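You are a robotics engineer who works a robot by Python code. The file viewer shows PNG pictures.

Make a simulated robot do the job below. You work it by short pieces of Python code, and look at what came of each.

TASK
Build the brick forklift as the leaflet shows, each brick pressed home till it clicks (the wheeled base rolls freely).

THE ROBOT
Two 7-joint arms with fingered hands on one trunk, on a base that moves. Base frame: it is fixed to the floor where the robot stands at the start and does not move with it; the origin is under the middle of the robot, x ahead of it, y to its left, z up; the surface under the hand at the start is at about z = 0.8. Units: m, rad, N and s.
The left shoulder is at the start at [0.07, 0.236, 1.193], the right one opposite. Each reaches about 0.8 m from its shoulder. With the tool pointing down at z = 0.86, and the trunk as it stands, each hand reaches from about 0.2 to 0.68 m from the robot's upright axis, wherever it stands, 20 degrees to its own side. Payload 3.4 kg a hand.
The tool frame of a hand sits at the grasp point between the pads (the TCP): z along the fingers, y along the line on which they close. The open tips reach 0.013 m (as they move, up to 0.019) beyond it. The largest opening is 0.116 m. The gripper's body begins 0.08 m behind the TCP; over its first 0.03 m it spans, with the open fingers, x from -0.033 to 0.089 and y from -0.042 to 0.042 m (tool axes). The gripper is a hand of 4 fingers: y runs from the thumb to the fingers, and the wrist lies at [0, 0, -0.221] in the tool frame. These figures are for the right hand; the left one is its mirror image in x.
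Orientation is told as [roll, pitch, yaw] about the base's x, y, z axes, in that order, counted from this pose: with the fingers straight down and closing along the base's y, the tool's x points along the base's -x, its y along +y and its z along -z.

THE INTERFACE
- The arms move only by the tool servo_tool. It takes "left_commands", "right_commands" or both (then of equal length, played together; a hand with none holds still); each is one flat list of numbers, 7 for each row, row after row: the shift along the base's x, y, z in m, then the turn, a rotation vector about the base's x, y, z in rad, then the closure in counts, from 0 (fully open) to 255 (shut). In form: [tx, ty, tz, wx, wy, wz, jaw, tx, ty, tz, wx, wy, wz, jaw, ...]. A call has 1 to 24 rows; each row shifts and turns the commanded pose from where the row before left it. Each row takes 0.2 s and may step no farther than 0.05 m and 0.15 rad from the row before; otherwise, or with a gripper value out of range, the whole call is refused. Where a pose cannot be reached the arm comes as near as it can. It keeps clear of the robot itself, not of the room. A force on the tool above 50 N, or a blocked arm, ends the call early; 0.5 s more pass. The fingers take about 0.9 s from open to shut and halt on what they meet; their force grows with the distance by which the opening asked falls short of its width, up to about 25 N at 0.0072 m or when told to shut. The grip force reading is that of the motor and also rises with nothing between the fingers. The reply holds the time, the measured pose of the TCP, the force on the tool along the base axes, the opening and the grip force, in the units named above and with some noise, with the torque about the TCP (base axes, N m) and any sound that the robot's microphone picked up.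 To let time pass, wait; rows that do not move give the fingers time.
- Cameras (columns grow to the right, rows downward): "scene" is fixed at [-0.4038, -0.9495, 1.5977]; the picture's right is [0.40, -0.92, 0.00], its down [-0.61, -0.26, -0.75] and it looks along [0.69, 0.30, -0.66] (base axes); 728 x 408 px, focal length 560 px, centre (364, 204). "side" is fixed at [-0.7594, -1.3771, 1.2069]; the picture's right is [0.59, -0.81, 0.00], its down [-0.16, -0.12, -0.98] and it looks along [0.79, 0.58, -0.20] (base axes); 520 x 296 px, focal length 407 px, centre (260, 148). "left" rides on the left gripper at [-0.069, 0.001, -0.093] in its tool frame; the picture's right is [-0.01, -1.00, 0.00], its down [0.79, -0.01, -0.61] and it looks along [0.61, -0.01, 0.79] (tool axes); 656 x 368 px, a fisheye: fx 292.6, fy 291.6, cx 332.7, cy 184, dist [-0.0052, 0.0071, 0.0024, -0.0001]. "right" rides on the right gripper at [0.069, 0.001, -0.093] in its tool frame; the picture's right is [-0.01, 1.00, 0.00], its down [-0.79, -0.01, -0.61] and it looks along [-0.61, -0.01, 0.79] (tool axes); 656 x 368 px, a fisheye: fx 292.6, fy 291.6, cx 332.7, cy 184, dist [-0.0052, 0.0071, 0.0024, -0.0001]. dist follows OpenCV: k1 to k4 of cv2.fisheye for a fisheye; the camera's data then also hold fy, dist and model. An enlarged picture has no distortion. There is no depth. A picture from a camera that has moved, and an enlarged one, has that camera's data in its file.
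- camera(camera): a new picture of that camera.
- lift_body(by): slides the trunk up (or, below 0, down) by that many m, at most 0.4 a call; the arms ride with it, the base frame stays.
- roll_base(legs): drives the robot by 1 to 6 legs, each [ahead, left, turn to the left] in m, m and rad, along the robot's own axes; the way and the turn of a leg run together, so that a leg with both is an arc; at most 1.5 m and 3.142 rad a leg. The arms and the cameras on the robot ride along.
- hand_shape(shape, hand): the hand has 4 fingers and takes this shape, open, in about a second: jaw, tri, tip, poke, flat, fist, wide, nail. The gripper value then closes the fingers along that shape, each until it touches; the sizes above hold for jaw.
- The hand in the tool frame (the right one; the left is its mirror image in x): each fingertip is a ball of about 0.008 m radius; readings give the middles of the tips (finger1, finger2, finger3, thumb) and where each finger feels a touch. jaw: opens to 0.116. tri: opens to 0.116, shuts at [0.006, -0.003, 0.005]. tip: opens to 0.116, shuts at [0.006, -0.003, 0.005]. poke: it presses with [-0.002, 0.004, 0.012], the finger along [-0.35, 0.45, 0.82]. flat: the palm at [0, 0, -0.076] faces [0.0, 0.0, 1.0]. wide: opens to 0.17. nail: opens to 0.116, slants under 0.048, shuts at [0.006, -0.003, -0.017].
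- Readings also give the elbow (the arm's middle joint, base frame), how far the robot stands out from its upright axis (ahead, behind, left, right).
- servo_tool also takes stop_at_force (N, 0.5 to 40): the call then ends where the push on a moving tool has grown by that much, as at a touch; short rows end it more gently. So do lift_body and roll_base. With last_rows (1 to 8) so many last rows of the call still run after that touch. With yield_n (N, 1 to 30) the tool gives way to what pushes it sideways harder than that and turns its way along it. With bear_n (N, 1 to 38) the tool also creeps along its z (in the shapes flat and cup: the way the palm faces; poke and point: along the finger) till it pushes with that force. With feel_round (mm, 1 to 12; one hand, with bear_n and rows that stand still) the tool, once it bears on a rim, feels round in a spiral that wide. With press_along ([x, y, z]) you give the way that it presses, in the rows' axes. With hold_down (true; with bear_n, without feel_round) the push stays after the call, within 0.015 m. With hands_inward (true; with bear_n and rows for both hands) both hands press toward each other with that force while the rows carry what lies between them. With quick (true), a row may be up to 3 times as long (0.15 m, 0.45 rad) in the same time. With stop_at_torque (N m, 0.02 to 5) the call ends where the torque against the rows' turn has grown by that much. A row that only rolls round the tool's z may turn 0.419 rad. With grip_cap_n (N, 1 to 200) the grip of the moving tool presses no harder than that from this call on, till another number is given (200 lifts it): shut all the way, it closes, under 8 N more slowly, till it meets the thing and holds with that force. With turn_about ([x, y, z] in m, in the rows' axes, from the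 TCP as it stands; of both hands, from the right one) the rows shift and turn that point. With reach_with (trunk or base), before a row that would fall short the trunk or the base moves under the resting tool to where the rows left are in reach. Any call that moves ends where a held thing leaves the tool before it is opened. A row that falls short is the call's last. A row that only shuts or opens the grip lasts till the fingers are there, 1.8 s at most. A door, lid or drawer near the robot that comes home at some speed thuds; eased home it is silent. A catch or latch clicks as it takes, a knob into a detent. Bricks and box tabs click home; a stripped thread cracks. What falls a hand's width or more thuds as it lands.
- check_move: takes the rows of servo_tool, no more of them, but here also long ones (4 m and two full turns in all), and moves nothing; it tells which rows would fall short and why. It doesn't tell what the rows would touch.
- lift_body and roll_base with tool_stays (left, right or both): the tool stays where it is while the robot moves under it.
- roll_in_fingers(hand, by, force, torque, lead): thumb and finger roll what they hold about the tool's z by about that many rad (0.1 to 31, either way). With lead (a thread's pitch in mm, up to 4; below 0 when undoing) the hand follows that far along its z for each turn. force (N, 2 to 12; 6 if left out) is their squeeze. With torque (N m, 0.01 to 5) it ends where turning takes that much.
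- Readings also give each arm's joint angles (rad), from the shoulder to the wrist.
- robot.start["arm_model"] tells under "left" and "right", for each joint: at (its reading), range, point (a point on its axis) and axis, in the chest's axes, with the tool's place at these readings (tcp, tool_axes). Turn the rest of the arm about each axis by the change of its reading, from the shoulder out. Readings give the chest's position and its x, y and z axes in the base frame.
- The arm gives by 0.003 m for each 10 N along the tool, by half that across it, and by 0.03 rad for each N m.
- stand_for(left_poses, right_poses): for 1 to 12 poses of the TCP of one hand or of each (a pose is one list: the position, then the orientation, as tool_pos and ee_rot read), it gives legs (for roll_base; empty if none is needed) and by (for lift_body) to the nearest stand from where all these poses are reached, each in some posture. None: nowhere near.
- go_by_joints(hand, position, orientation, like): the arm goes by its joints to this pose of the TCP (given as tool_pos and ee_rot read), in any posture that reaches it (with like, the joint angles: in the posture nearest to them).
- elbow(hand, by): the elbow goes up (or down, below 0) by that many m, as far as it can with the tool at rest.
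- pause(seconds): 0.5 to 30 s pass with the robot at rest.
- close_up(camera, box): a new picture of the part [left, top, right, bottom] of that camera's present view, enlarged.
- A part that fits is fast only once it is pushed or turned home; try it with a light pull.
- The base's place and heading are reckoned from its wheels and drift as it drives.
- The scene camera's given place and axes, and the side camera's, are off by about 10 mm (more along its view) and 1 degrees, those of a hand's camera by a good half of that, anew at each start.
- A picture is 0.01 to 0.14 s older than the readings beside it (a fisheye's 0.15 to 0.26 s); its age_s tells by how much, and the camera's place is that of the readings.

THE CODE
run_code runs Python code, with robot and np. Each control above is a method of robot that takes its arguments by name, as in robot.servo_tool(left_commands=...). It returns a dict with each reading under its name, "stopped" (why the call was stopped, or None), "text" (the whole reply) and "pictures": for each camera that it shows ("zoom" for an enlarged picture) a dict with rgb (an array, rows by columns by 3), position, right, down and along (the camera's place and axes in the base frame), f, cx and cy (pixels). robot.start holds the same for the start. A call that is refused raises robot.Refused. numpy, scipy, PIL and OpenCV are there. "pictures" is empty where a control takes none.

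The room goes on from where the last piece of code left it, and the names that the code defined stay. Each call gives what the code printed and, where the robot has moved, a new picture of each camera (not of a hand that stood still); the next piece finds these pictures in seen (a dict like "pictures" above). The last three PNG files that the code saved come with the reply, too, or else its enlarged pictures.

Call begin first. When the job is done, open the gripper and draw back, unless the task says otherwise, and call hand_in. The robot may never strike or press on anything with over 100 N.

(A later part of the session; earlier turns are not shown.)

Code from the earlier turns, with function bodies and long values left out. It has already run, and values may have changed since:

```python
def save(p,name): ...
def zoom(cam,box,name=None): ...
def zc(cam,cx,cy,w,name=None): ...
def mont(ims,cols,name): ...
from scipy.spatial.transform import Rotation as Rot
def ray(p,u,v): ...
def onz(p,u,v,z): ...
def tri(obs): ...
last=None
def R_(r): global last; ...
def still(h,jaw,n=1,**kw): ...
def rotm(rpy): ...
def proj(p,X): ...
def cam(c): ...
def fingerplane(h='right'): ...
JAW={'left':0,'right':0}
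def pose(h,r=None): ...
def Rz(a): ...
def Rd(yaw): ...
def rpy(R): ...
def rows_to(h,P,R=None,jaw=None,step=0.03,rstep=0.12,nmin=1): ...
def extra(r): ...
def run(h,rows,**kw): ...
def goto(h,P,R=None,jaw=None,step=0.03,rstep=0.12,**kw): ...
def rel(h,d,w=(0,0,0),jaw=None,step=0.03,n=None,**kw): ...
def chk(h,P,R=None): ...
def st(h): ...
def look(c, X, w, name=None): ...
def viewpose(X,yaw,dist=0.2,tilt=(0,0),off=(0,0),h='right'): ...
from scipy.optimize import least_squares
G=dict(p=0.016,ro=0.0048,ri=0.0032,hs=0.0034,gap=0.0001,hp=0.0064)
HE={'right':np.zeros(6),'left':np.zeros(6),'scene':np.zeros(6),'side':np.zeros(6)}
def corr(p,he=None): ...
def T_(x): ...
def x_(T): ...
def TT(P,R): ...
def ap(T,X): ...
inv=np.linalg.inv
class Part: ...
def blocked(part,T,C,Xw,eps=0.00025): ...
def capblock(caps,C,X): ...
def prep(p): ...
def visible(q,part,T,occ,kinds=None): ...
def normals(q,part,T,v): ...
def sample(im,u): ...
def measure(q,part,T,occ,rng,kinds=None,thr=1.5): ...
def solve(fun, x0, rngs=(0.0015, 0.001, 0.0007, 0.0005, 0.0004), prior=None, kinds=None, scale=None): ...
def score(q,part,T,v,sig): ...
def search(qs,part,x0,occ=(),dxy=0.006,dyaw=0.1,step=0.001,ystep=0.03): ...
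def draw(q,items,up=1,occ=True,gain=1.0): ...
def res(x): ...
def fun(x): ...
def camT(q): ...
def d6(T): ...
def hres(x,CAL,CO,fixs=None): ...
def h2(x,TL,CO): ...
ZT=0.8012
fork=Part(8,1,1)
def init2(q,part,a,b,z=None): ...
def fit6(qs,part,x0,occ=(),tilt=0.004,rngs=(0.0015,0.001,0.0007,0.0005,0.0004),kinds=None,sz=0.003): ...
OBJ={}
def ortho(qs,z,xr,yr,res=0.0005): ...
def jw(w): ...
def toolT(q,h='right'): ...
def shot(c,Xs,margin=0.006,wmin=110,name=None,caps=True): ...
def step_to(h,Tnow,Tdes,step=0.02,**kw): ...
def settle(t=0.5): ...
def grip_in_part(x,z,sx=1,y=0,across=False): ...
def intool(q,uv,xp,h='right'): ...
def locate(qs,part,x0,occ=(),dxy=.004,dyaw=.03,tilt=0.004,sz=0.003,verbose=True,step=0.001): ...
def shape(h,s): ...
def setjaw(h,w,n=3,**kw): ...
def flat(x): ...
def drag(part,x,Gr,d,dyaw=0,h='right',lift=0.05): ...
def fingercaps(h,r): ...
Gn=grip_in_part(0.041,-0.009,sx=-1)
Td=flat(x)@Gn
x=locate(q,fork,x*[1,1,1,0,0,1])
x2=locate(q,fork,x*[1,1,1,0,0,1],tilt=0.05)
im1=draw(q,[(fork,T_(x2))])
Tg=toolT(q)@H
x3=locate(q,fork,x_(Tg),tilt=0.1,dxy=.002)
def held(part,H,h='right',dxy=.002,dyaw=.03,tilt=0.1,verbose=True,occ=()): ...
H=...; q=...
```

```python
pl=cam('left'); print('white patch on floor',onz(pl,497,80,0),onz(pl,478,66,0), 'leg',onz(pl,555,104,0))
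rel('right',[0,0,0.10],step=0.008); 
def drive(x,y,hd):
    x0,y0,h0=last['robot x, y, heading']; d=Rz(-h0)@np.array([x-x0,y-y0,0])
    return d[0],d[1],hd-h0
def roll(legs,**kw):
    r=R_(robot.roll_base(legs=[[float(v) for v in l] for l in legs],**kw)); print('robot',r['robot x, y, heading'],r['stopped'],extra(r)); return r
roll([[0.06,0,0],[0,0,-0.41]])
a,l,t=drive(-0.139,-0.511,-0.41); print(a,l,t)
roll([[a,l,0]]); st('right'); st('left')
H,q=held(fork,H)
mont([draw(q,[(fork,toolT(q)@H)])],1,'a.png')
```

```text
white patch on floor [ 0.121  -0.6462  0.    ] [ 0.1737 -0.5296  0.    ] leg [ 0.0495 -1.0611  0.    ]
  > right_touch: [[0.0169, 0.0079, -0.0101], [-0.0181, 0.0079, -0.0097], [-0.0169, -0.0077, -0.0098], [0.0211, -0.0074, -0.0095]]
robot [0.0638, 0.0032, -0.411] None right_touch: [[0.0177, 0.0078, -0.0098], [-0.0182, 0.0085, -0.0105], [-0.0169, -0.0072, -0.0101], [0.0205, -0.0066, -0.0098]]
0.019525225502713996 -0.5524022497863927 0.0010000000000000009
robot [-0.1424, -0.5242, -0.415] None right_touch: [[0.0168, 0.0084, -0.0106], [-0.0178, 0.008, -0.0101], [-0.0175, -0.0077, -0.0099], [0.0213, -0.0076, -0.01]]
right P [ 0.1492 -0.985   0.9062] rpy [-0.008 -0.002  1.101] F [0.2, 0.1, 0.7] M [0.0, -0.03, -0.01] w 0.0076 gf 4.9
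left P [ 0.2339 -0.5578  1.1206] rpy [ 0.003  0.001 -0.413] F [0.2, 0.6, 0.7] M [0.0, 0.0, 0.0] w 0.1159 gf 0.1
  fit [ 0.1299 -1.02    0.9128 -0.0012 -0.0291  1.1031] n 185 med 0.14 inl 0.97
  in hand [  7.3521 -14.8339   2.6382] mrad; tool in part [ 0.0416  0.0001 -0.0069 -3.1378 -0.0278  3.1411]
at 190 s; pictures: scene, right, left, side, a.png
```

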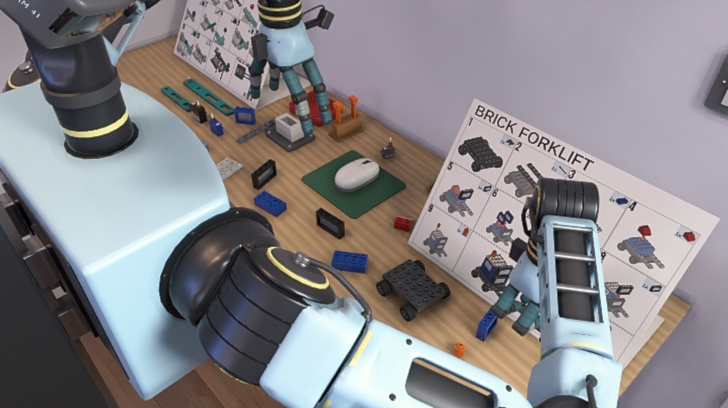

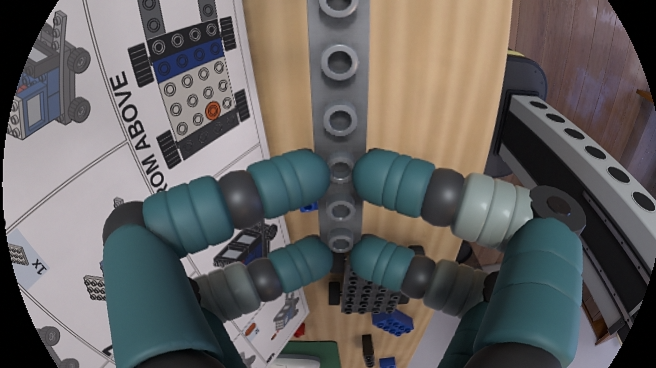

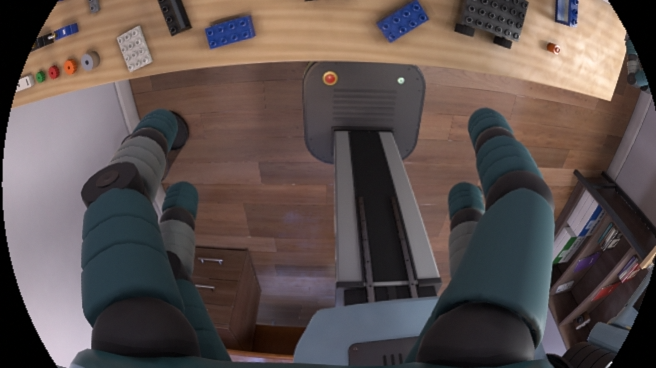

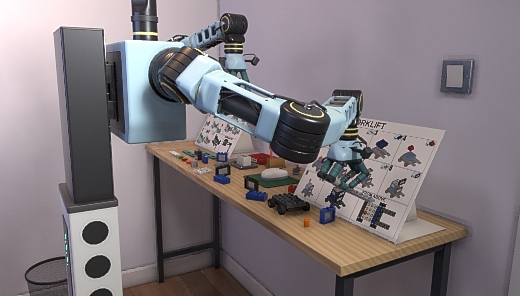

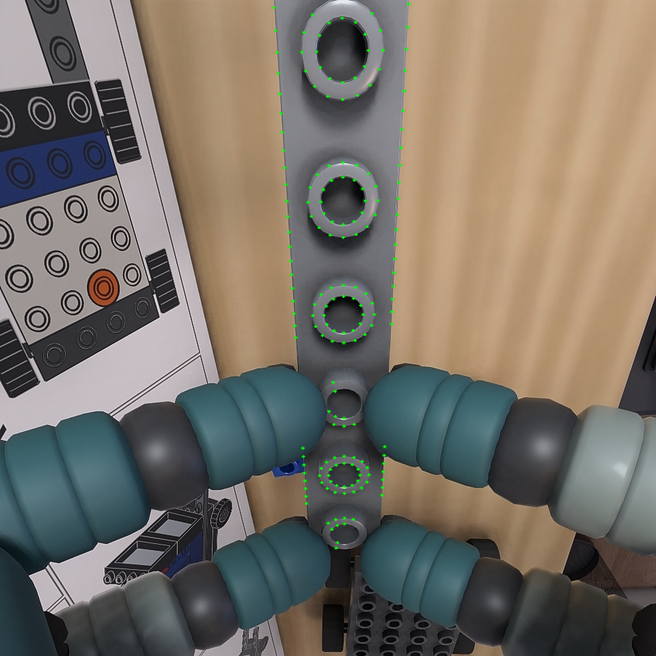

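```python
DA=np.array([np.cos(-0.415),np.sin(-0.415),0]); SA=np.array([-DA[1],DA[0],0])
B0=np.array([0.205,-0.775,0.0])
P=B0+0.04*SA-0.01*DA+[0,0,0.895]; print(chk('right',P))
goto('right',P,step=0.015); settle(); st('right')
qb=shot('right',[B0+[0,0,.82]+a*SA+b*DA for a in(-.06,.06) for b in(-.06,.06)],name='a.png')
zc('scene',413,288,122,'b.png'); zc('side',290,200,87,'c.png')
```

```text
every row is in reach
right fingertips at the last pose, as now bent (base frame): [[0.194, -0.744, 0.914], [0.211, -0.71, 0.915], [0.231, -0.72, 0.915], [0.214, -0.754, 0.914]]
  > right_touch: [[0.0176, 0.008, -0.0096], [-0.0166, 0.0079, -0.0102], [-0.0168, -0.0071, -0.0104], [0.0206, -0.0066, -0.0101]]
right P [ 0.2112 -0.7331  0.8972] rpy [-0.005  0.002  1.101] F [-0.07, -0.03, -0.11] M [-0.02, 0.01, 0.01] w 0.008 gf 5.5
at 195 s; pictures: scene, right, side, a.png, b.png, c.png
```

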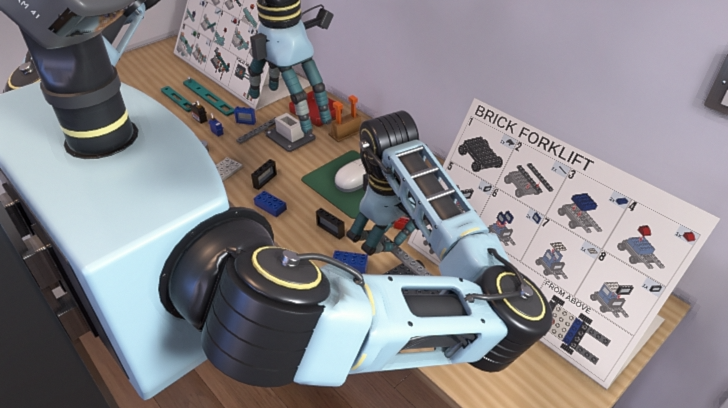

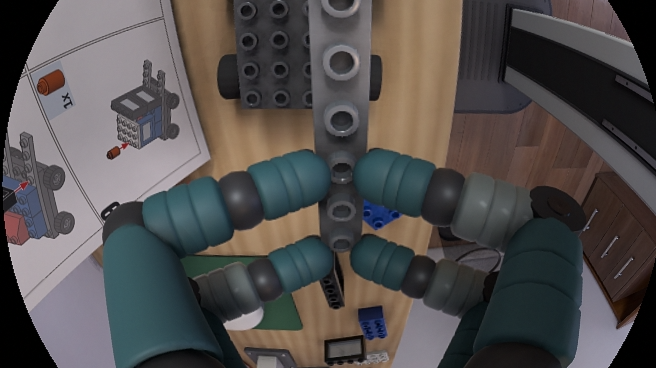

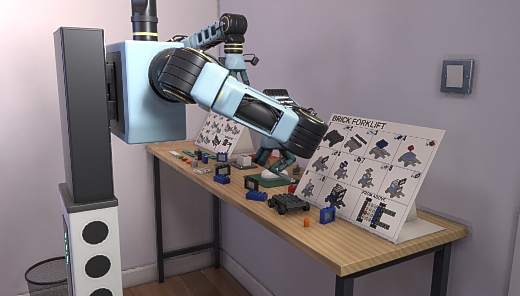

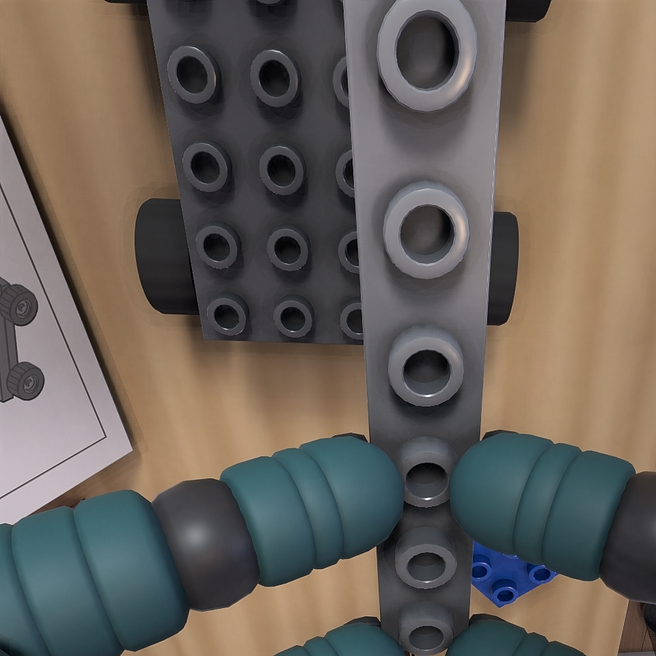

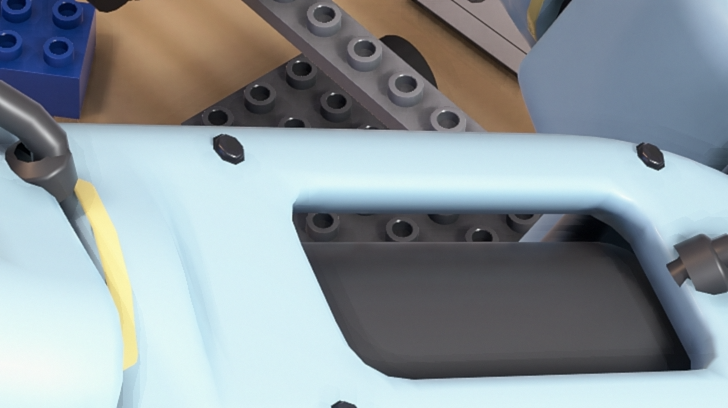

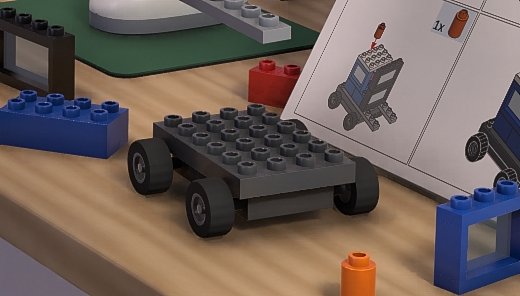

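```python
base=Part(6,4,1.6,bottom=False); OFFB=TT([0,0,-base.h],np.eye(3))
# shift the base model so that its origin is the middle of the deck's top
base.X=base.X-[0,0,base.h]; base.studs=base.studs-[0,0,base.h]; base.boxes=[(lo-[0,0,base.h],hi-[0,0,base.h]) for lo,hi in base.boxes]; base.cyl=[(c,r,a-base.h,b-base.h) for c,r,a,b in base.cyl]
keep=base.X[:,2]>-0.006; base.X=base.X[keep]; base.T=base.T[keep]; base.K=base.K[keep]
Lb=np.array([[.04,-.024,G['hs']],[.04,-.008,G['hs']],[-.008,-.024,G['hs']],[-.008,-.008,G['hs']]]); kb=np.array([(226,316),(292,318),(193,75),(274,77)])
s=least_squares(lambda x:(proj(qb,ap(T_([x[0],x[1],x[2],0,0,x[3]]),Lb))-kb).ravel(),[.2,-.77,.83,1.1]); print(s.x,s.fun)
xb=np.array([*s.x[:3],0,0,s.x[3]])
H,q=held(fork,H)
xb,i=fit6([qb],base,xb,occ=[(fork,toolT(qb)@H)],tilt=0.02); print(xb,i)
mont([draw(qb,[(base,T_(xb)),(fork,toolT(qb)@H)],gain=1.5)],1,'a.png')
for uv in [(132,450),(0,120)]: print('leaflet in base frame',ap(inv(T_(xb)),onz(qb,*uv,ZT)))
```

```text
[ 0.2068 -0.7876  0.8329  1.0434] [ 0.1731 -0.4112  0.4087  0.0291 -0.8633 -0.7558  0.3966  1.0673]
  fit [ 0.1941 -0.769   0.9035 -0.0522 -0.0203  1.0994] n 211 med 0.35 inl 0.97
  in hand [-52.9876   5.6187  -2.4494] mrad; tool in part [ 0.0416  0.0007 -0.007   3.0924 -0.0221 -3.1383]
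[ 0.2067 -0.7875  0.8335  0.001   0.0014  1.0455] {'n': 336, 'med': 0.13857363278411283, 'inl': 0.9970238095238095, 'sd': array([0.0001, 0.    , 0.0002, 0.004 , 0.0038, 0.0011])}
leaflet in base frame [ 0.1025 -0.0738 -0.0321]
leaflet in base frame [ 0.005  -0.0842 -0.0322]
at 195 s; pictures: a.png
```

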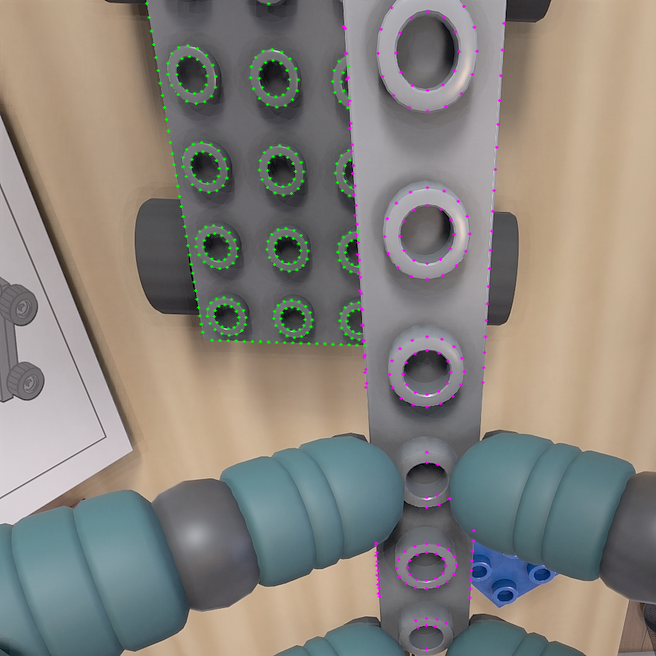

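```python
class Asm:
    def __init__(s,items):
        s.items=items; X=[];Tn=[];K=[]; s.boxes=[]; s.cyl=[]
        for k,(p,T) in enumerate(items):
            Xw=ap(T,p.X); ok=np.ones(len(Xw),bool)
            for j,(o,To) in enumerate(items):
                if j!=k:
                    Y=ap(inv(To),Xw)
                    for lo,hi in o.boxes: ok&=~((Y>lo+0.0003)&(Y<hi-0.0003)).all(1)
            X.append(Xw[ok]); Tn.append((p.T@T[:3,:3].T)[ok]); K.append(p.K[ok])
            for lo,hi in p.boxes:
                c=ap(T,np.array([lo,hi])); s.boxes.append((c.min(0),c.max(0)))
            for c,r,a,b in p.cyl: s.cyl.append((ap(T,[*c,0])[:2],r,a+T[2,3],b+T[2,3]))
        s.X=np.concatenate(X); s.T=np.concatenate(Tn); s.K=np.concatenate(K)
BUILT=[(base,np.eye(4))]; VEH=Asm(BUILT); XV=xb.copy()
def both(part,H,Tdes,h='right',dxy=.003,name=None,tilt=0.1,box=None,show=True):
    global XV
    Tt=TT(*pose(h)); pts=np.r_[ap(T_(XV),VEH.X if box is None else box),ap(Tt@H,part.X)]
    q=shot(h,pts,margin=0.003); Tt=toolT(q,h)
    xp=locate(q,part,x_(Tt@H),tilt=tilt,dxy=.002,dyaw=.015,verbose=show); Tp=T_(xp)
    XV=locate(q,VEH,XV*[1,1,1,0,0,1],occ=[(part,Tp)],dxy=dxy,dyaw=.015,tilt=0.002,verbose=show)
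    Tv=T_(XV); e=d6(inv(Tdes)@inv(Tv)@Tp); e=np.r_[Tdes[:3,:3]@e[:3],Tdes[:3,:3]@e[3:]]
    print('  part off its seat (vehicle axes) mm',(e[:3]*1000).round(2),'mrad',(e[3:]*1000).round(1))
    im=draw(q,[(VEH,Tv),(part,Tp)],gain=1.4)
    if name: mont([im],1,name)
    return dict(q=q,Tt=Tt,Tp=Tp,Tv=Tv,H=inv(Tt)@Tp,e=e,im=im)
def align(m,Tdes,dz,h='right',level=(1,1),**kw):
    # bring the held part to its seat, dz above it; level says whether to correct its tilt about the part's x and y
    Tw=m['Tv']@TT([0,0,dz],np.eye(3))@Tdes
    e=d6(inv(Tw)@m['Tp']); Tw=Tw@TT([0,0,0],Rot.from_rotvec([e[3]*(1-level[0]),e[4]*(1-level[1]),0]).as_matrix())
    return step_to(h,m['Tt'],Tw@inv(m['H']),**kw)
F1=TT([0.032,0.024,0],np.eye(3))
m=both(fork,H,F1); align(m,F1,0.018,level=(0,1),step=0.008); settle()
m=both(fork,m['H'],F1,name='a.png'); st('right')
zc('side',285,195,87,'c.png')
```

```text
fit [ 0.1941 -0.769   0.9036 -0.053  -0.0196  1.0994] n 210 med 0.41 inl 0.96
  fit [ 0.2067 -0.7875  0.8334  0.0001  0.0005  1.0459] n 342 med 0.13 inl 1.00
  part off its seat (vehicle axes) mm [-22.31  -3.79  70.13] mrad [-52.6 -21.6  52.9]
  move mm [  9.7828  20.0125 -52.9863] mrad [-17.4788  10.1045 -53.4828]
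  > right_touch: [[0.0181, 0.008, -0.0096], [-0.0175, 0.0082, -0.0098], [-0.0166, -0.0071, -0.0121], [0.0199, -0.0065, -0.0104]]
  fit [ 0.2016 -0.7477  0.8501 -0.0455 -0.0076  1.0513] n 221 med 0.48 inl 0.96
  fit [ 0.2063 -0.7877  0.8331  0.0009 -0.0003  1.0482] n 301 med 0.20 inl 0.98
  part off its seat (vehicle axes) mm [ 0.27  0.08 16.99] mrad [-46.4  -7.4   3. ]
right P [ 0.2224 -0.7111  0.8435] rpy [-0.008  0.019  1.051] F [-0.01, -0.09, -0.11] M [-0.02, 0.01, -0.01] w 0.0077 gf 4.7
at 197 s; pictures: scene, right, side, a.png, c.png
```

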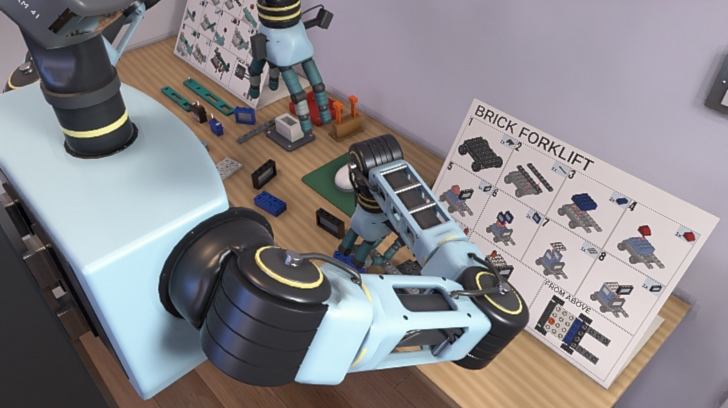

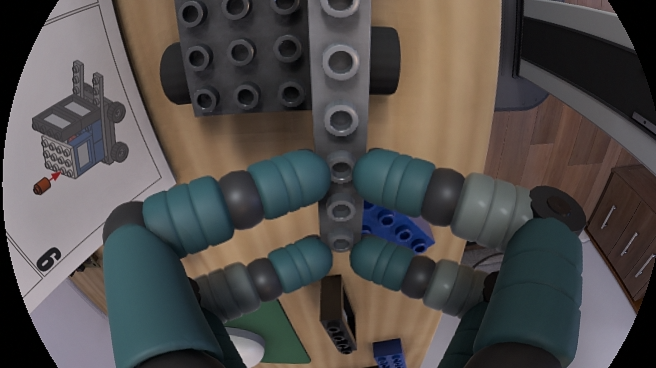

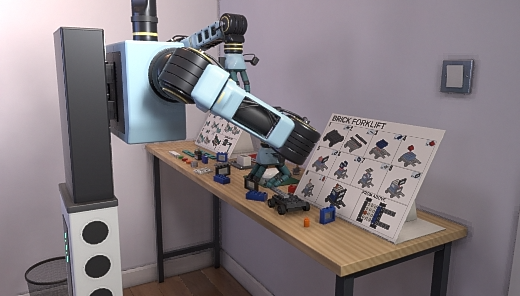

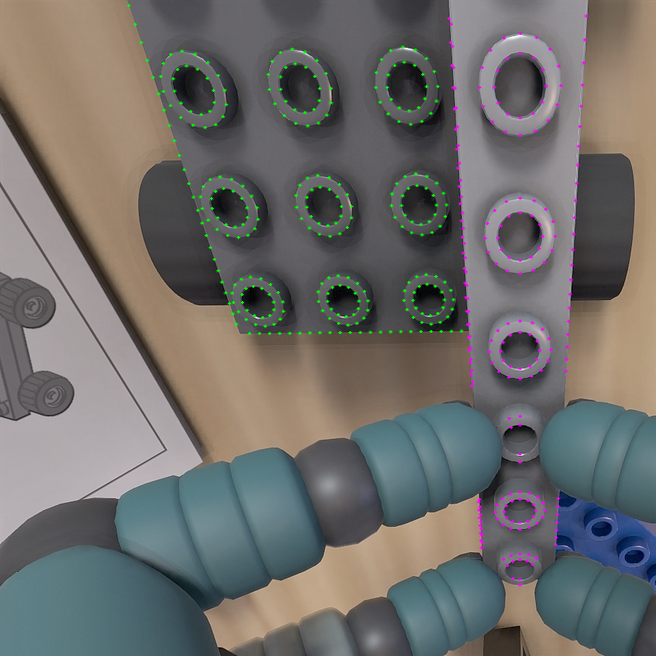

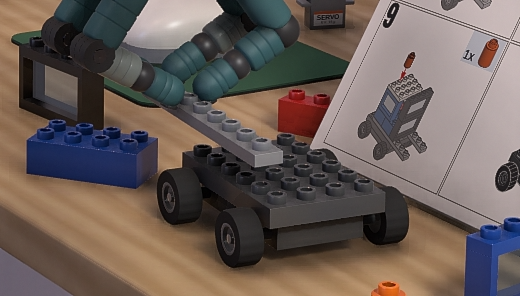

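```python
def tie(c,model,T,occ=(),pts=None,px=6,clicks=None):
    # take an enlarged picture of a fixed camera and turn that camera so that the model falls on its picture
    q=shot(c,ap(T,model.X) if pts is None else pts,wmin=110); q['cache']={}
    v=visible(q,model,T,occ); best=None
    for du in np.arange(-px,px+.1,1):
        for dv in np.arange(-px,px+.1,1):
            q2=dict(q,cx=q['cx']+du,cy=q['cy']+dv); s=score(q2,model,T,v,1.0)
            if best is None or s>best[0]: best=(s,du,dv)
    def mk(x): return corr(q,np.r_[x,0,0,0])
    x,i=solve(lambda x:[(mk(x),model,T,list(occ))],[best[2]/q['f'],-best[1]/q['f'],0],rngs=(0.001,0.0008,0.0008),prior=lambda x:np.r_[x[2]/0.01])
    HE[c][:3]+=x; print('  tied',c,best[1:],'n',i['n'],'med %.2f inl %.2f'%(i['med'],i['inl']))
    return mk(x)
z=zc('side',285,195,87); z['cam']='side'
Lc=np.array([[-.048,.032,0],[-.048,-.032,0],[.048,.032,0]]); kc=np.array([(269,208),(386,193),(181,154)])
s=least_squares(lambda x:np.r_[(proj(corr(z,x),ap(m['Tv'],Lc))-kc).ravel(),x[:3]/.02,x[3:]/.02],np.zeros(6)); print(s.x,s.fun); HE['side']=s.x.copy()
qs=tie('side',VEH,m['Tv'],[(fork,m['Tp'])],pts=np.r_[ap(m['Tv'],VEH.X),ap(m['Tp'],fork.X)])
x1,i=fit6([qs],fork,x_(m['Tp']),tilt=0.1,rngs=(0.001,0.0008,0.0008)); print(x1,i['med'],i['sd'])
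x2,i=fit6([qs,m['q']],fork,x_(m['Tp']),tilt=0.1,rngs=(0.001,0.0008,0.0006)); print(x2,i['med'],i['sd']); print(x_(m['Tp']))
mont([draw(qs,[(VEH,m['Tv']),(fork,m['Tp'])],up=2,gain=1.3)],1,'a.png')
zq=shot('right',ap(m['Tp'],fork.studs[2:5]),wmin=110,margin=0.008); mont([draw(zq,[(fork,toolT(zq)@m['H'])],up=1.5)],1,'b.png')
```

```text
[ 0.0219  0.0025 -0.0062  0.0033  0.0148 -0.0189] [-0.0339  0.9033  0.097  -0.4428 -0.0615 -0.4875  1.0971  0.1267 -0.3114  0.1646  0.7419 -0.9445]
  tied side (np.float64(1.0), np.float64(-1.0)) n 635 med 0.56 inl 0.78
[ 0.1875 -0.7565  0.8547 -0.003  -0.0162  1.0472] 0.33262063242211026 [0.0079 0.0052 0.0027 0.0131 0.004  0.0062]
[ 0.2015 -0.7476  0.8498 -0.0351 -0.0153  1.0511] 0.3748334426818662 [0.     0.     0.     0.0064 0.0012 0.0008]
[ 0.2016 -0.7477  0.8501 -0.0455 -0.0076  1.0513]
at 197 s; pictures: a.png, b.png
```

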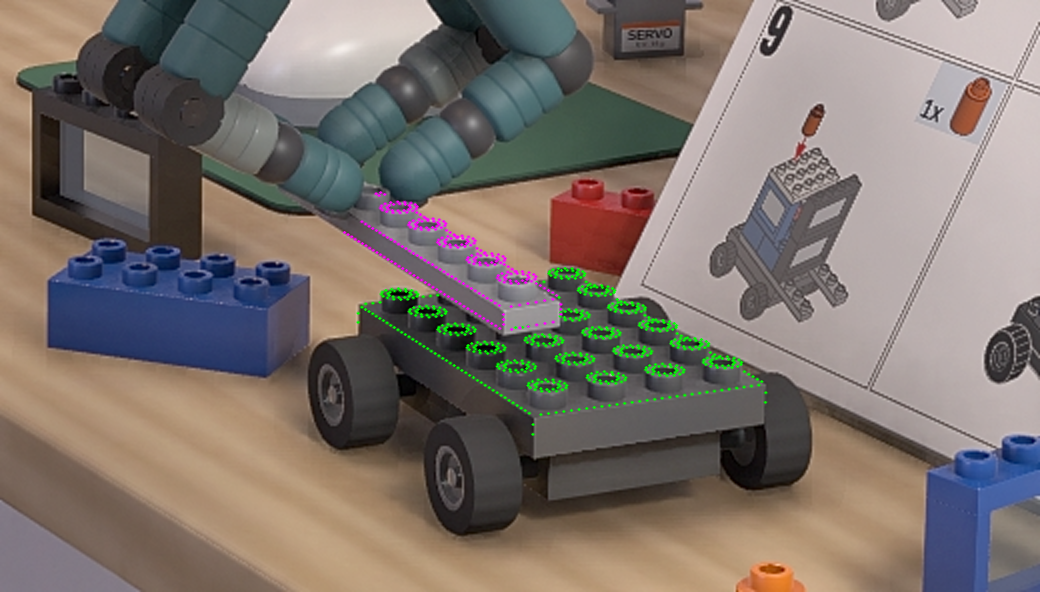

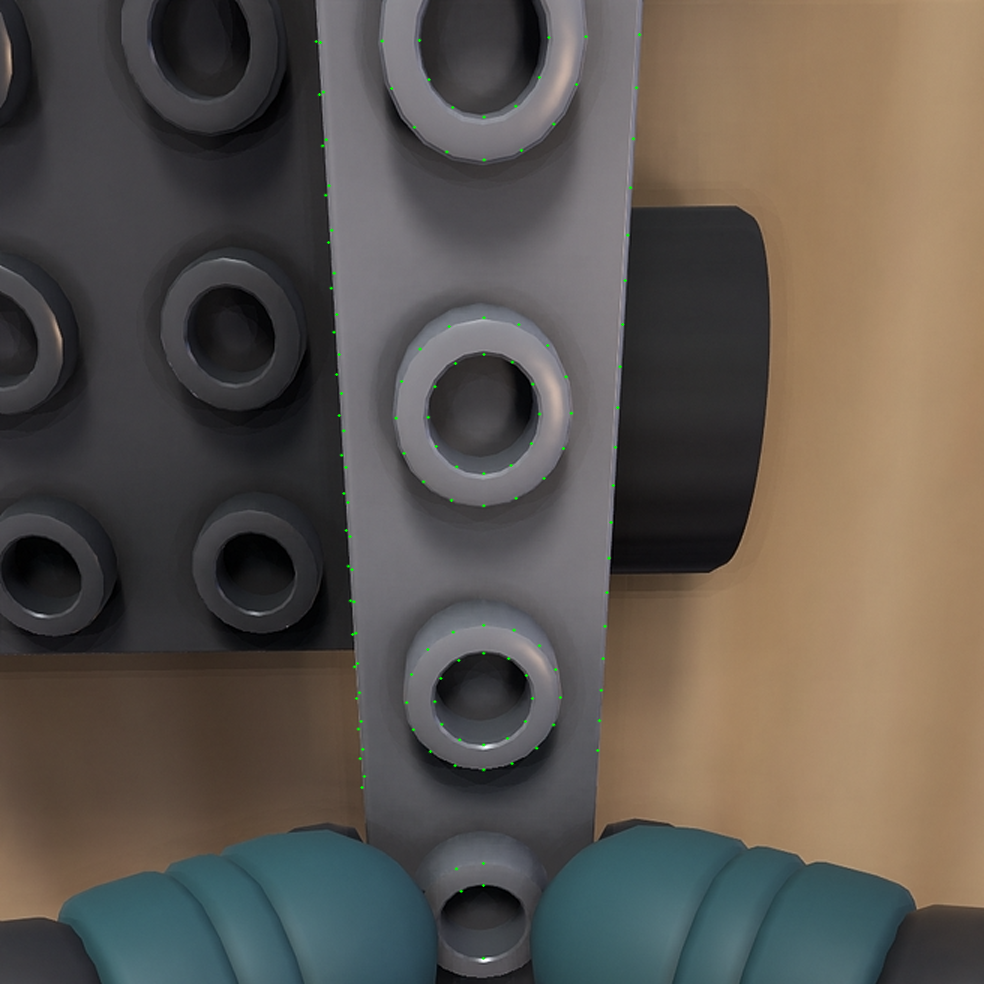

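```python
G['hp']=0.0064; G['gap']=0.00018
fork=Part(8,1,1); white=Part(4,3,1); H=m['H']@TT([0,0,-0.00065],np.eye(3))
def fit6(qs,part,x0,occ=(),tilt=0.004,rngs=(0.0015,0.001,0.0007,0.0005,0.0004),kinds=None,sz=0.003):
    x0=np.array(x0,float); tilt=np.ones(2)*tilt; c=np.where(tilt<0.005,0,x0[3:5])
    x0[3:5]=c
    return solve(lambda x:[(q,part,T_(x),list(occ)) for q in qs],x0,rngs,prior=lambda x:np.r_[(x[2]-x0[2])/sz,(x[3:5]-c)/tilt],kinds=kinds)
TF=np.array([0.001,0.1])
m=both(fork,H,F1,tilt=TF)
align(m,F1,0.007,level=(0,1),step=0.003); settle()
m=both(fork,m['H'],F1,tilt=TF); st('right')
def sidecheck(m,part,c='side'):
    qs=tie(c,VEH,m['Tv'],[(part,m['Tp'])],pts=np.r_[ap(m['Tv'],VEH.X),ap(m['Tp'],part.X)])
    return draw(qs,[(VEH,m['Tv']),(part,m['Tp'])],up=2,gain=1.3)
mont([m['im'],sidecheck(m,fork)],2,'a.png')
```

```text
fit [ 0.2013 -0.7474  0.8492 -0.0004 -0.0121  1.0517] n 191 med 0.25 inl 0.96
  fit [ 0.2063 -0.7877  0.8331  0.0009 -0.0003  1.0482] n 301 med 0.19 inl 0.98
  part off its seat (vehicle axes) mm [ 0.38  0.44 16.07] mrad [ -1.3 -11.8   3.5]
  move mm [ 0.2744 -0.6768 -9.5565] mrad [-10.2364   5.8968  -3.4808]
  > right_touch: [[0.0177, 0.0071, -0.0098], [-0.0192, 0.0075, -0.0104], [-0.0169, -0.0071, -0.0105], [0.0215, -0.0072, -0.0097]]
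  fit [ 0.2024 -0.7475  0.8408 -0.0003  0.0001  1.048 ] n 190 med 0.23 inl 0.96
  fit [ 0.2069 -0.7868  0.8336  0.0003 -0.0017  1.0494] n 301 med 0.22 inl 0.97
  part off its seat (vehicle axes) mm [-0.07 -0.5   7.14] mrad [-0.6  1.8 -1.4]
right P [ 0.2231 -0.7138  0.8344] rpy [-0.007  0.032  1.045] F [0.05, 0.14, -0.32] M [0.01, 0.01, -0.04] w 0.0076 gf 5.2
  tied side (np.float64(1.0), np.float64(2.0)) n 576 med 0.50 inl 0.82
at 199 s; pictures: scene, right, side
```

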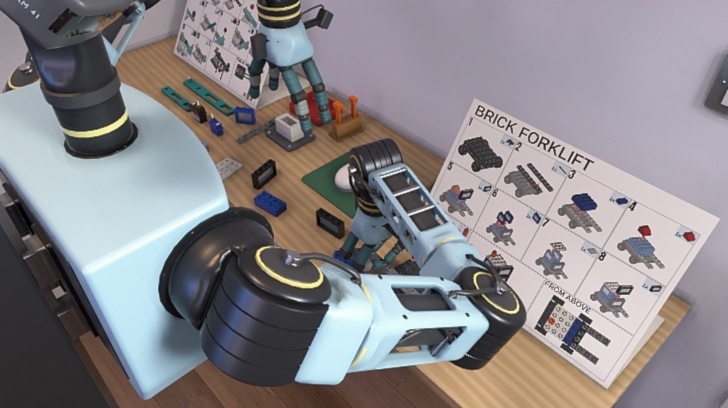

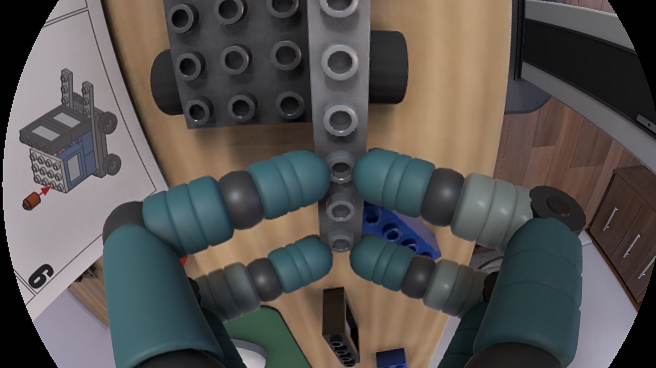

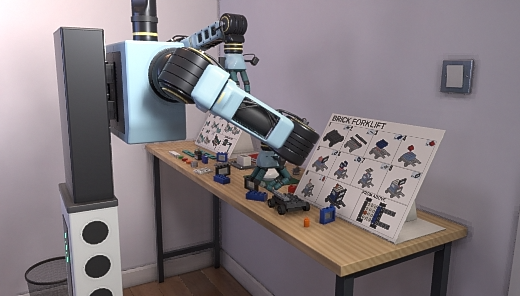

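```python
def sidecheck(m,part,c='side'):
    qs=tie(c,VEH,m['Tv'],[(part,m['Tp'])],pts=np.r_[ap(m['Tv'],VEH.X),ap(m['Tp'],part.X)])
    return draw(qs,[(VEH,m['Tv']),(part,m['Tp'])],up=1.6 if c=='side' else 1.15,gain=1.3)
for dz in (0.0052,0.004,0.003,0.002):
    align(m,F1,dz,level=(0,0),step=0.001); settle(0.8)
    m=both(fork,m['H'],F1,tilt=TF,show=False); st('right'); print('   tool in part',x_(inv(m['H'])))
    if m['e'][2]>dz+0.0007: break
mont([m['im'],sidecheck(m,fork)],2,'a.png')
```

```text
move mm [-0.443   0.3437 -1.935 ] mrad [-0.0006 -0.001   1.3843]
  > right_touch: [[0.0187, 0.0074, -0.0105], [-0.0177, 0.0082, -0.01], [-0.0163, -0.0082, -0.0101], [0.0194, -0.0088, -0.0095]]
  part off its seat (vehicle axes) mm [ 0.23 -0.21  5.78] mrad [-29.5   9.8  -3.7]
right P [ 0.2223 -0.713   0.8322] rpy [-0.007  0.032  1.045] F [-0.03, 0.24, 0.02] M [-0.03, 0.0, 0.01] w 0.0078 gf 4.9
   tool in part [ 0.0416  0.0005 -0.0061  3.1193 -0.0231 -3.1385]
  move mm [-0.426  -0.015  -1.7796] mrad [-0.0422  0.0352  3.7314]
  > right_touch: [[0.0174, 0.0074, -0.0096], [-0.0164, 0.0071, -0.0104], [-0.0164, -0.0082, -0.0105], [0.0203, -0.0082, -0.0093]]
  part off its seat (vehicle axes) mm [-0.    0.18  3.72] mrad [-3.  10.5  8.1]
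right P [ 0.2226 -0.7123  0.8302] rpy [-0.007  0.03   1.052] F [-0.22, -0.24, -0.11] M [0.02, -0.01, -0.02] w 0.0078 gf 5.6
   tool in part [ 0.0416  0.0001 -0.0061 -3.1388 -0.0229 -3.1384]
  move mm [ 0.4495 -0.254  -0.7193] mrad [-0.016  -0.0138 -8.1002]
  > right_touch: [[0.0189, 0.0091, -0.01], [-0.0166, 0.0075, -0.0104], [-0.0178, -0.0082, -0.0101], [0.02, -0.0069, -0.0091]]
  part off its seat (vehicle axes) mm [0.01 0.04 3.28] mrad [-0.3 16.3 -3. ]
right P [ 0.2233 -0.7133  0.8304] rpy [-0.006  0.033  1.045] F [-0.7, 0.11, 1.68] M [-0.04, 0.05, -0.04] w 0.0075 gf 4.8
   tool in part [ 0.0416  0.0002 -0.0061 -3.1366 -0.0189 -3.1372]
  move mm [-0.0775  0.0331 -1.2765] mrad [0.0076 0.0126 2.9828]
  > right_touch: [[0.019, 0.0076, -0.0105], [-0.0183, 0.0081, -0.0099], [-0.0178, -0.0081, -0.0108], [0.0184, -0.0073, -0.0102]]
  part off its seat (vehicle axes) mm [0.03 0.08 3.12] mrad [35.3 38.   0.9]
right P [ 0.2217 -0.7149  0.8283] rpy [-0.006  0.033  1.045] F [-0.48, 0.17, 1.23] M [-0.03, 0.02, -0.05] w 0.0073 gf 5.3
   tool in part [ 0.0419 -0.0001 -0.0063 -3.1012  0.0039 -3.1361]
  tied side (np.float64(2.0), np.float64(-1.0)) n 553 med 0.51 inl 0.80
at 206 s; pictures: scene, right, side, a.png
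```

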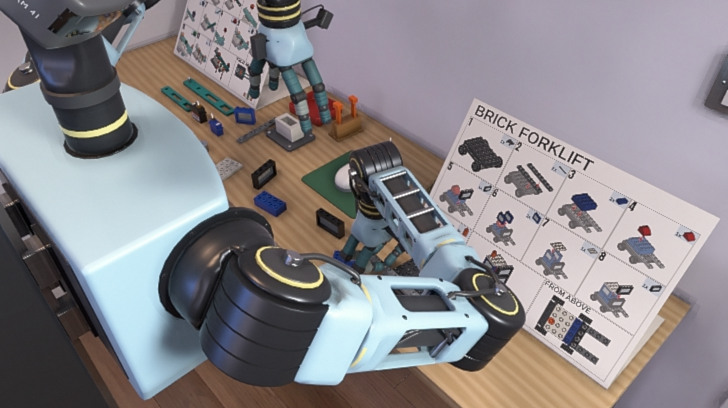

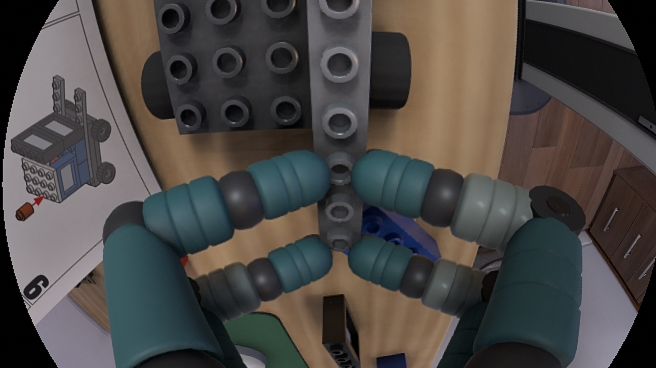

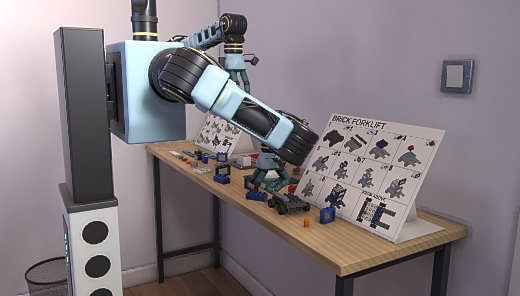

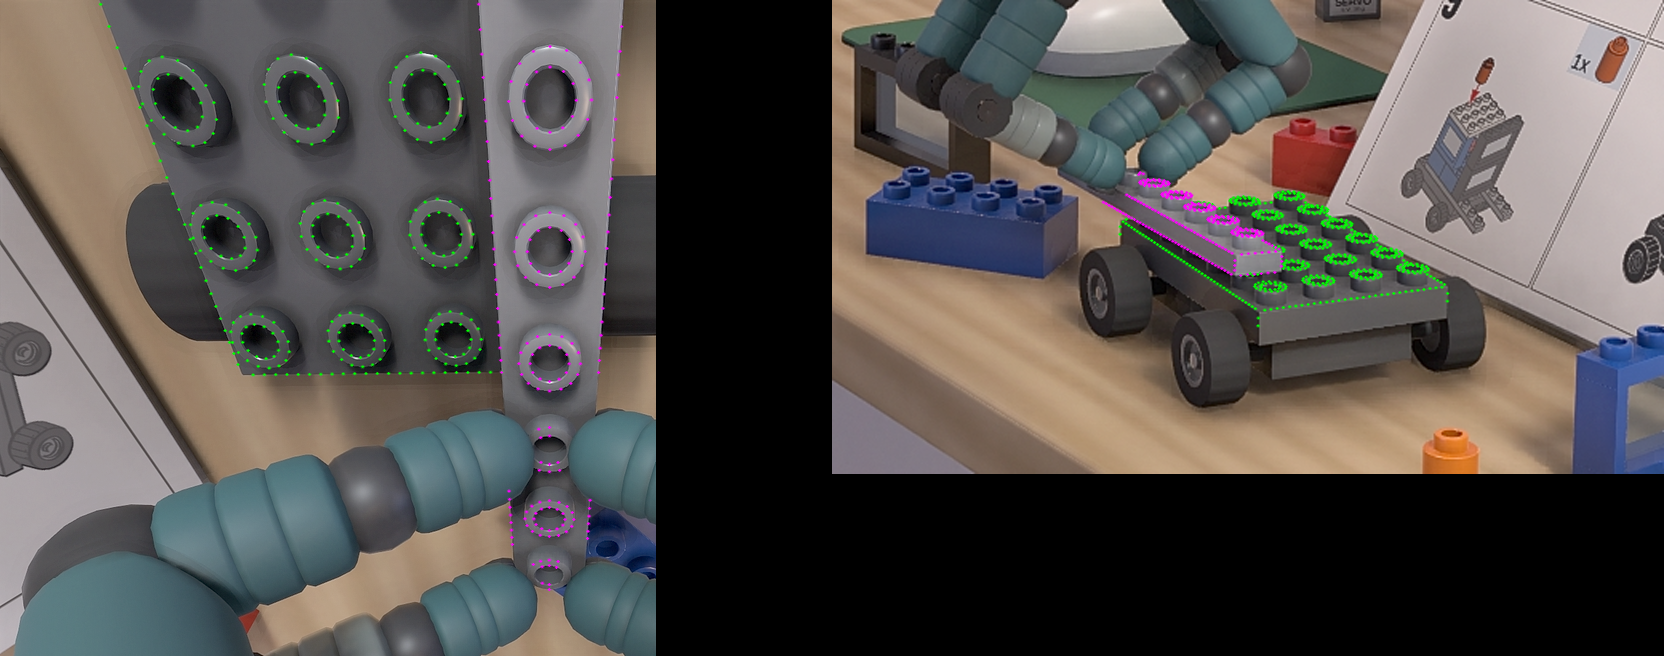

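```python
rel('right',[0,0,0.0012],n=2); settle(0.8)
m=both(fork,m['H'],F1,tilt=TF,show=False); st('right')
run('right',[[0,0,0,0,0,0,jw(w)] for w in (0.010,0.013,0.016,0.019,0.022,0.022)]); settle(); st('right'); print(extra(last))
m=both(fork,m['H'],F1,tilt=TF,show=False)
mont([m['im'],sidecheck(m,fork)],2,'a.png')
```

```text
> right_touch: [[0.019, 0.0069, -0.0122], [-0.0185, 0.0084, -0.0107], [-0.0172, -0.008, -0.0095], [0.0217, -0.0076, -0.0098]]
  part off its seat (vehicle axes) mm [0.05 0.11 3.2 ] mrad [42.1 38.3  1.4]
right P [ 0.2215 -0.7147  0.8288] rpy [-0.006  0.032  1.047] F [-0.02, 0.1, -0.34] M [-0.02, -0.03, 0.0] w 0.0071 gf 5.1
right P [ 0.2215 -0.7147  0.8289] rpy [-0.006  0.033  1.047] F [0.08, -0.15, 0.28] M [0.03, 0.03, 0.0] w 0.0217 gf 0.1

  part off its seat (vehicle axes) mm [0.07 0.08 3.15] mrad [31.9 38.8  0.2]
  tied side (np.float64(-1.0), np.float64(-1.0)) n 549 med 0.52 inl 0.84
at 209 s; pictures: scene, right, side, a.png
```

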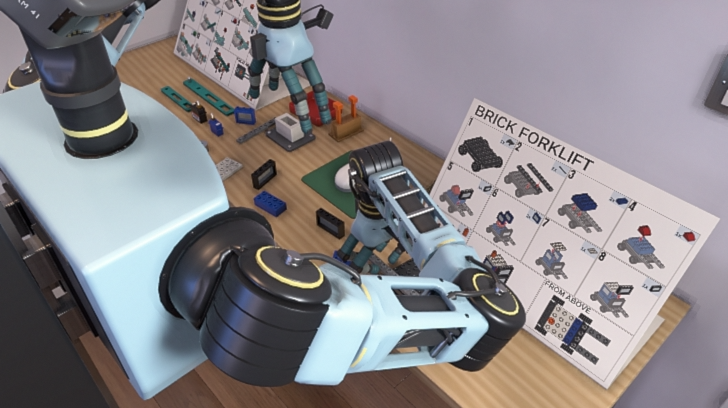

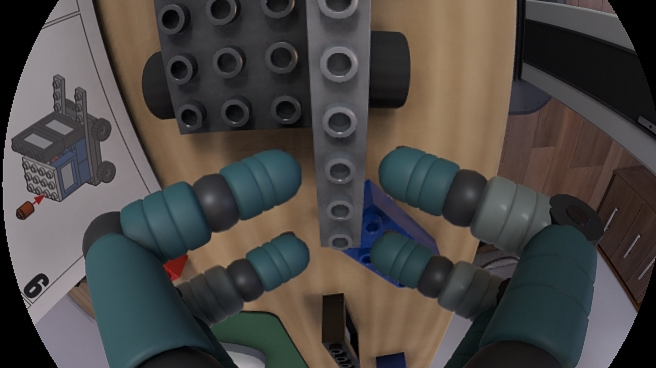

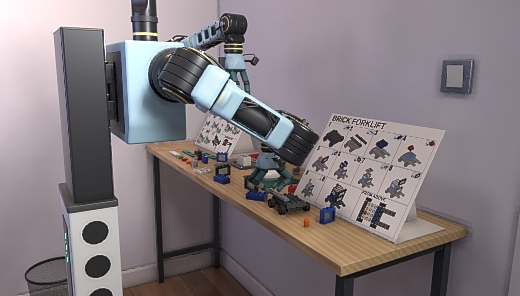

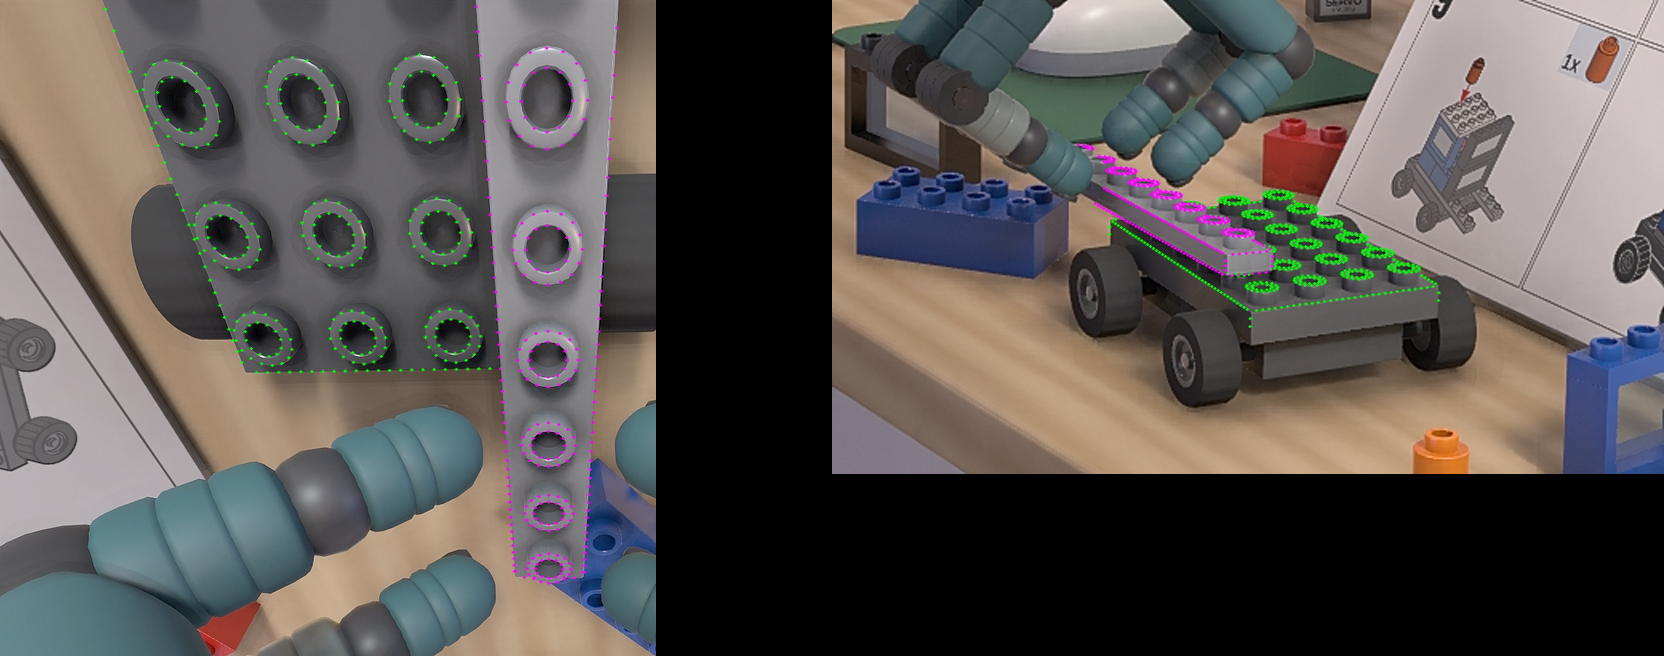

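```python
rel('right',[0,0,0.012],n=4); rel('right',np.array([0,0,0.05])-0.02*DA)
shape('right','jaw'); run('right',[[0,0,0,0,0,0,255]]*3,grip_cap_n=200)
def vlook(h='right',items=None,dxy=.003,name=None,pts=None,show=True):
    global XV
    M=VEH if items is None else Asm(BUILT+items)
    q=shot(h,ap(T_(XV),M.X if pts is None else pts),margin=0.003)
    XV=locate(q,M,XV*[1,1,1,0,0,1],dxy=dxy,dyaw=.015,tilt=0.002,verbose=show)
    return q,T_(XV),M
def partcheck(part,Tdes,Tguess=None,h='right',tilt=0.05,dxy=.003):
    # where a part that lies on the model is, against its seat
    global XV
    Tg=Tdes if Tguess is None else Tguess
    q,Tv,M=vlook(h,[(part,Tg)],dxy=dxy,show=False)
    XV,i1=fit6([q],VEH,XV,occ=[(part,Tv@Tg)],tilt=0.002,rngs=(0.001,0.0007,0.0005)); Tv=T_(XV)
    xp,i2=fit6([q],part,x_(Tv@Tg),occ=[(VEH,Tv)],tilt=tilt); Tp=T_(xp)
    e=d6(inv(Tdes)@inv(Tv)@Tp); e=np.r_[Tdes[:3,:3]@e[:3],Tdes[:3,:3]@e[3:]]
    print('  off its seat mm',(e[:3]*1000).round(2),'mrad',(e[3:]*1000).round(1),'| n',i1['n'],i2['n'],'inl %.2f %.2f'%(i1['inl'],i2['inl']))
    Tt=toolT(q,h)
    return dict(q=q,Tt=Tt,Tp=Tp,Tv=Tv,H=inv(Tt)@Tp,e=e,im=draw(q,[(VEH,Tv),(part,Tp)],gain=1.4))
def tool_in_veh(x,y,z,sx=-1,across=False): return grip_in_part(x,z,sx=sx,y=y,across=across)
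Tg=inv(m['Tv'])@m['Tp']
Td=T_(XV)@tool_in_veh(0.008,0.024,0.045)
goto('right',Td[:3,3],Td[:3,:3]); settle()
m=partcheck(fork,F1,Tg); print(x_(inv(m['Tv'])@m['Tt']))
mont([m['im']],1,'a.png')
```

```text
off its seat mm [0.05 0.29 3.34] mrad [56.6 41.   0. ] | n 407 184 inl 0.97 0.97
[ 0.0074  0.0245  0.0456 -3.1379  0.0038 -3.1392]
at 219 s; pictures: scene, right, side, a.png
```

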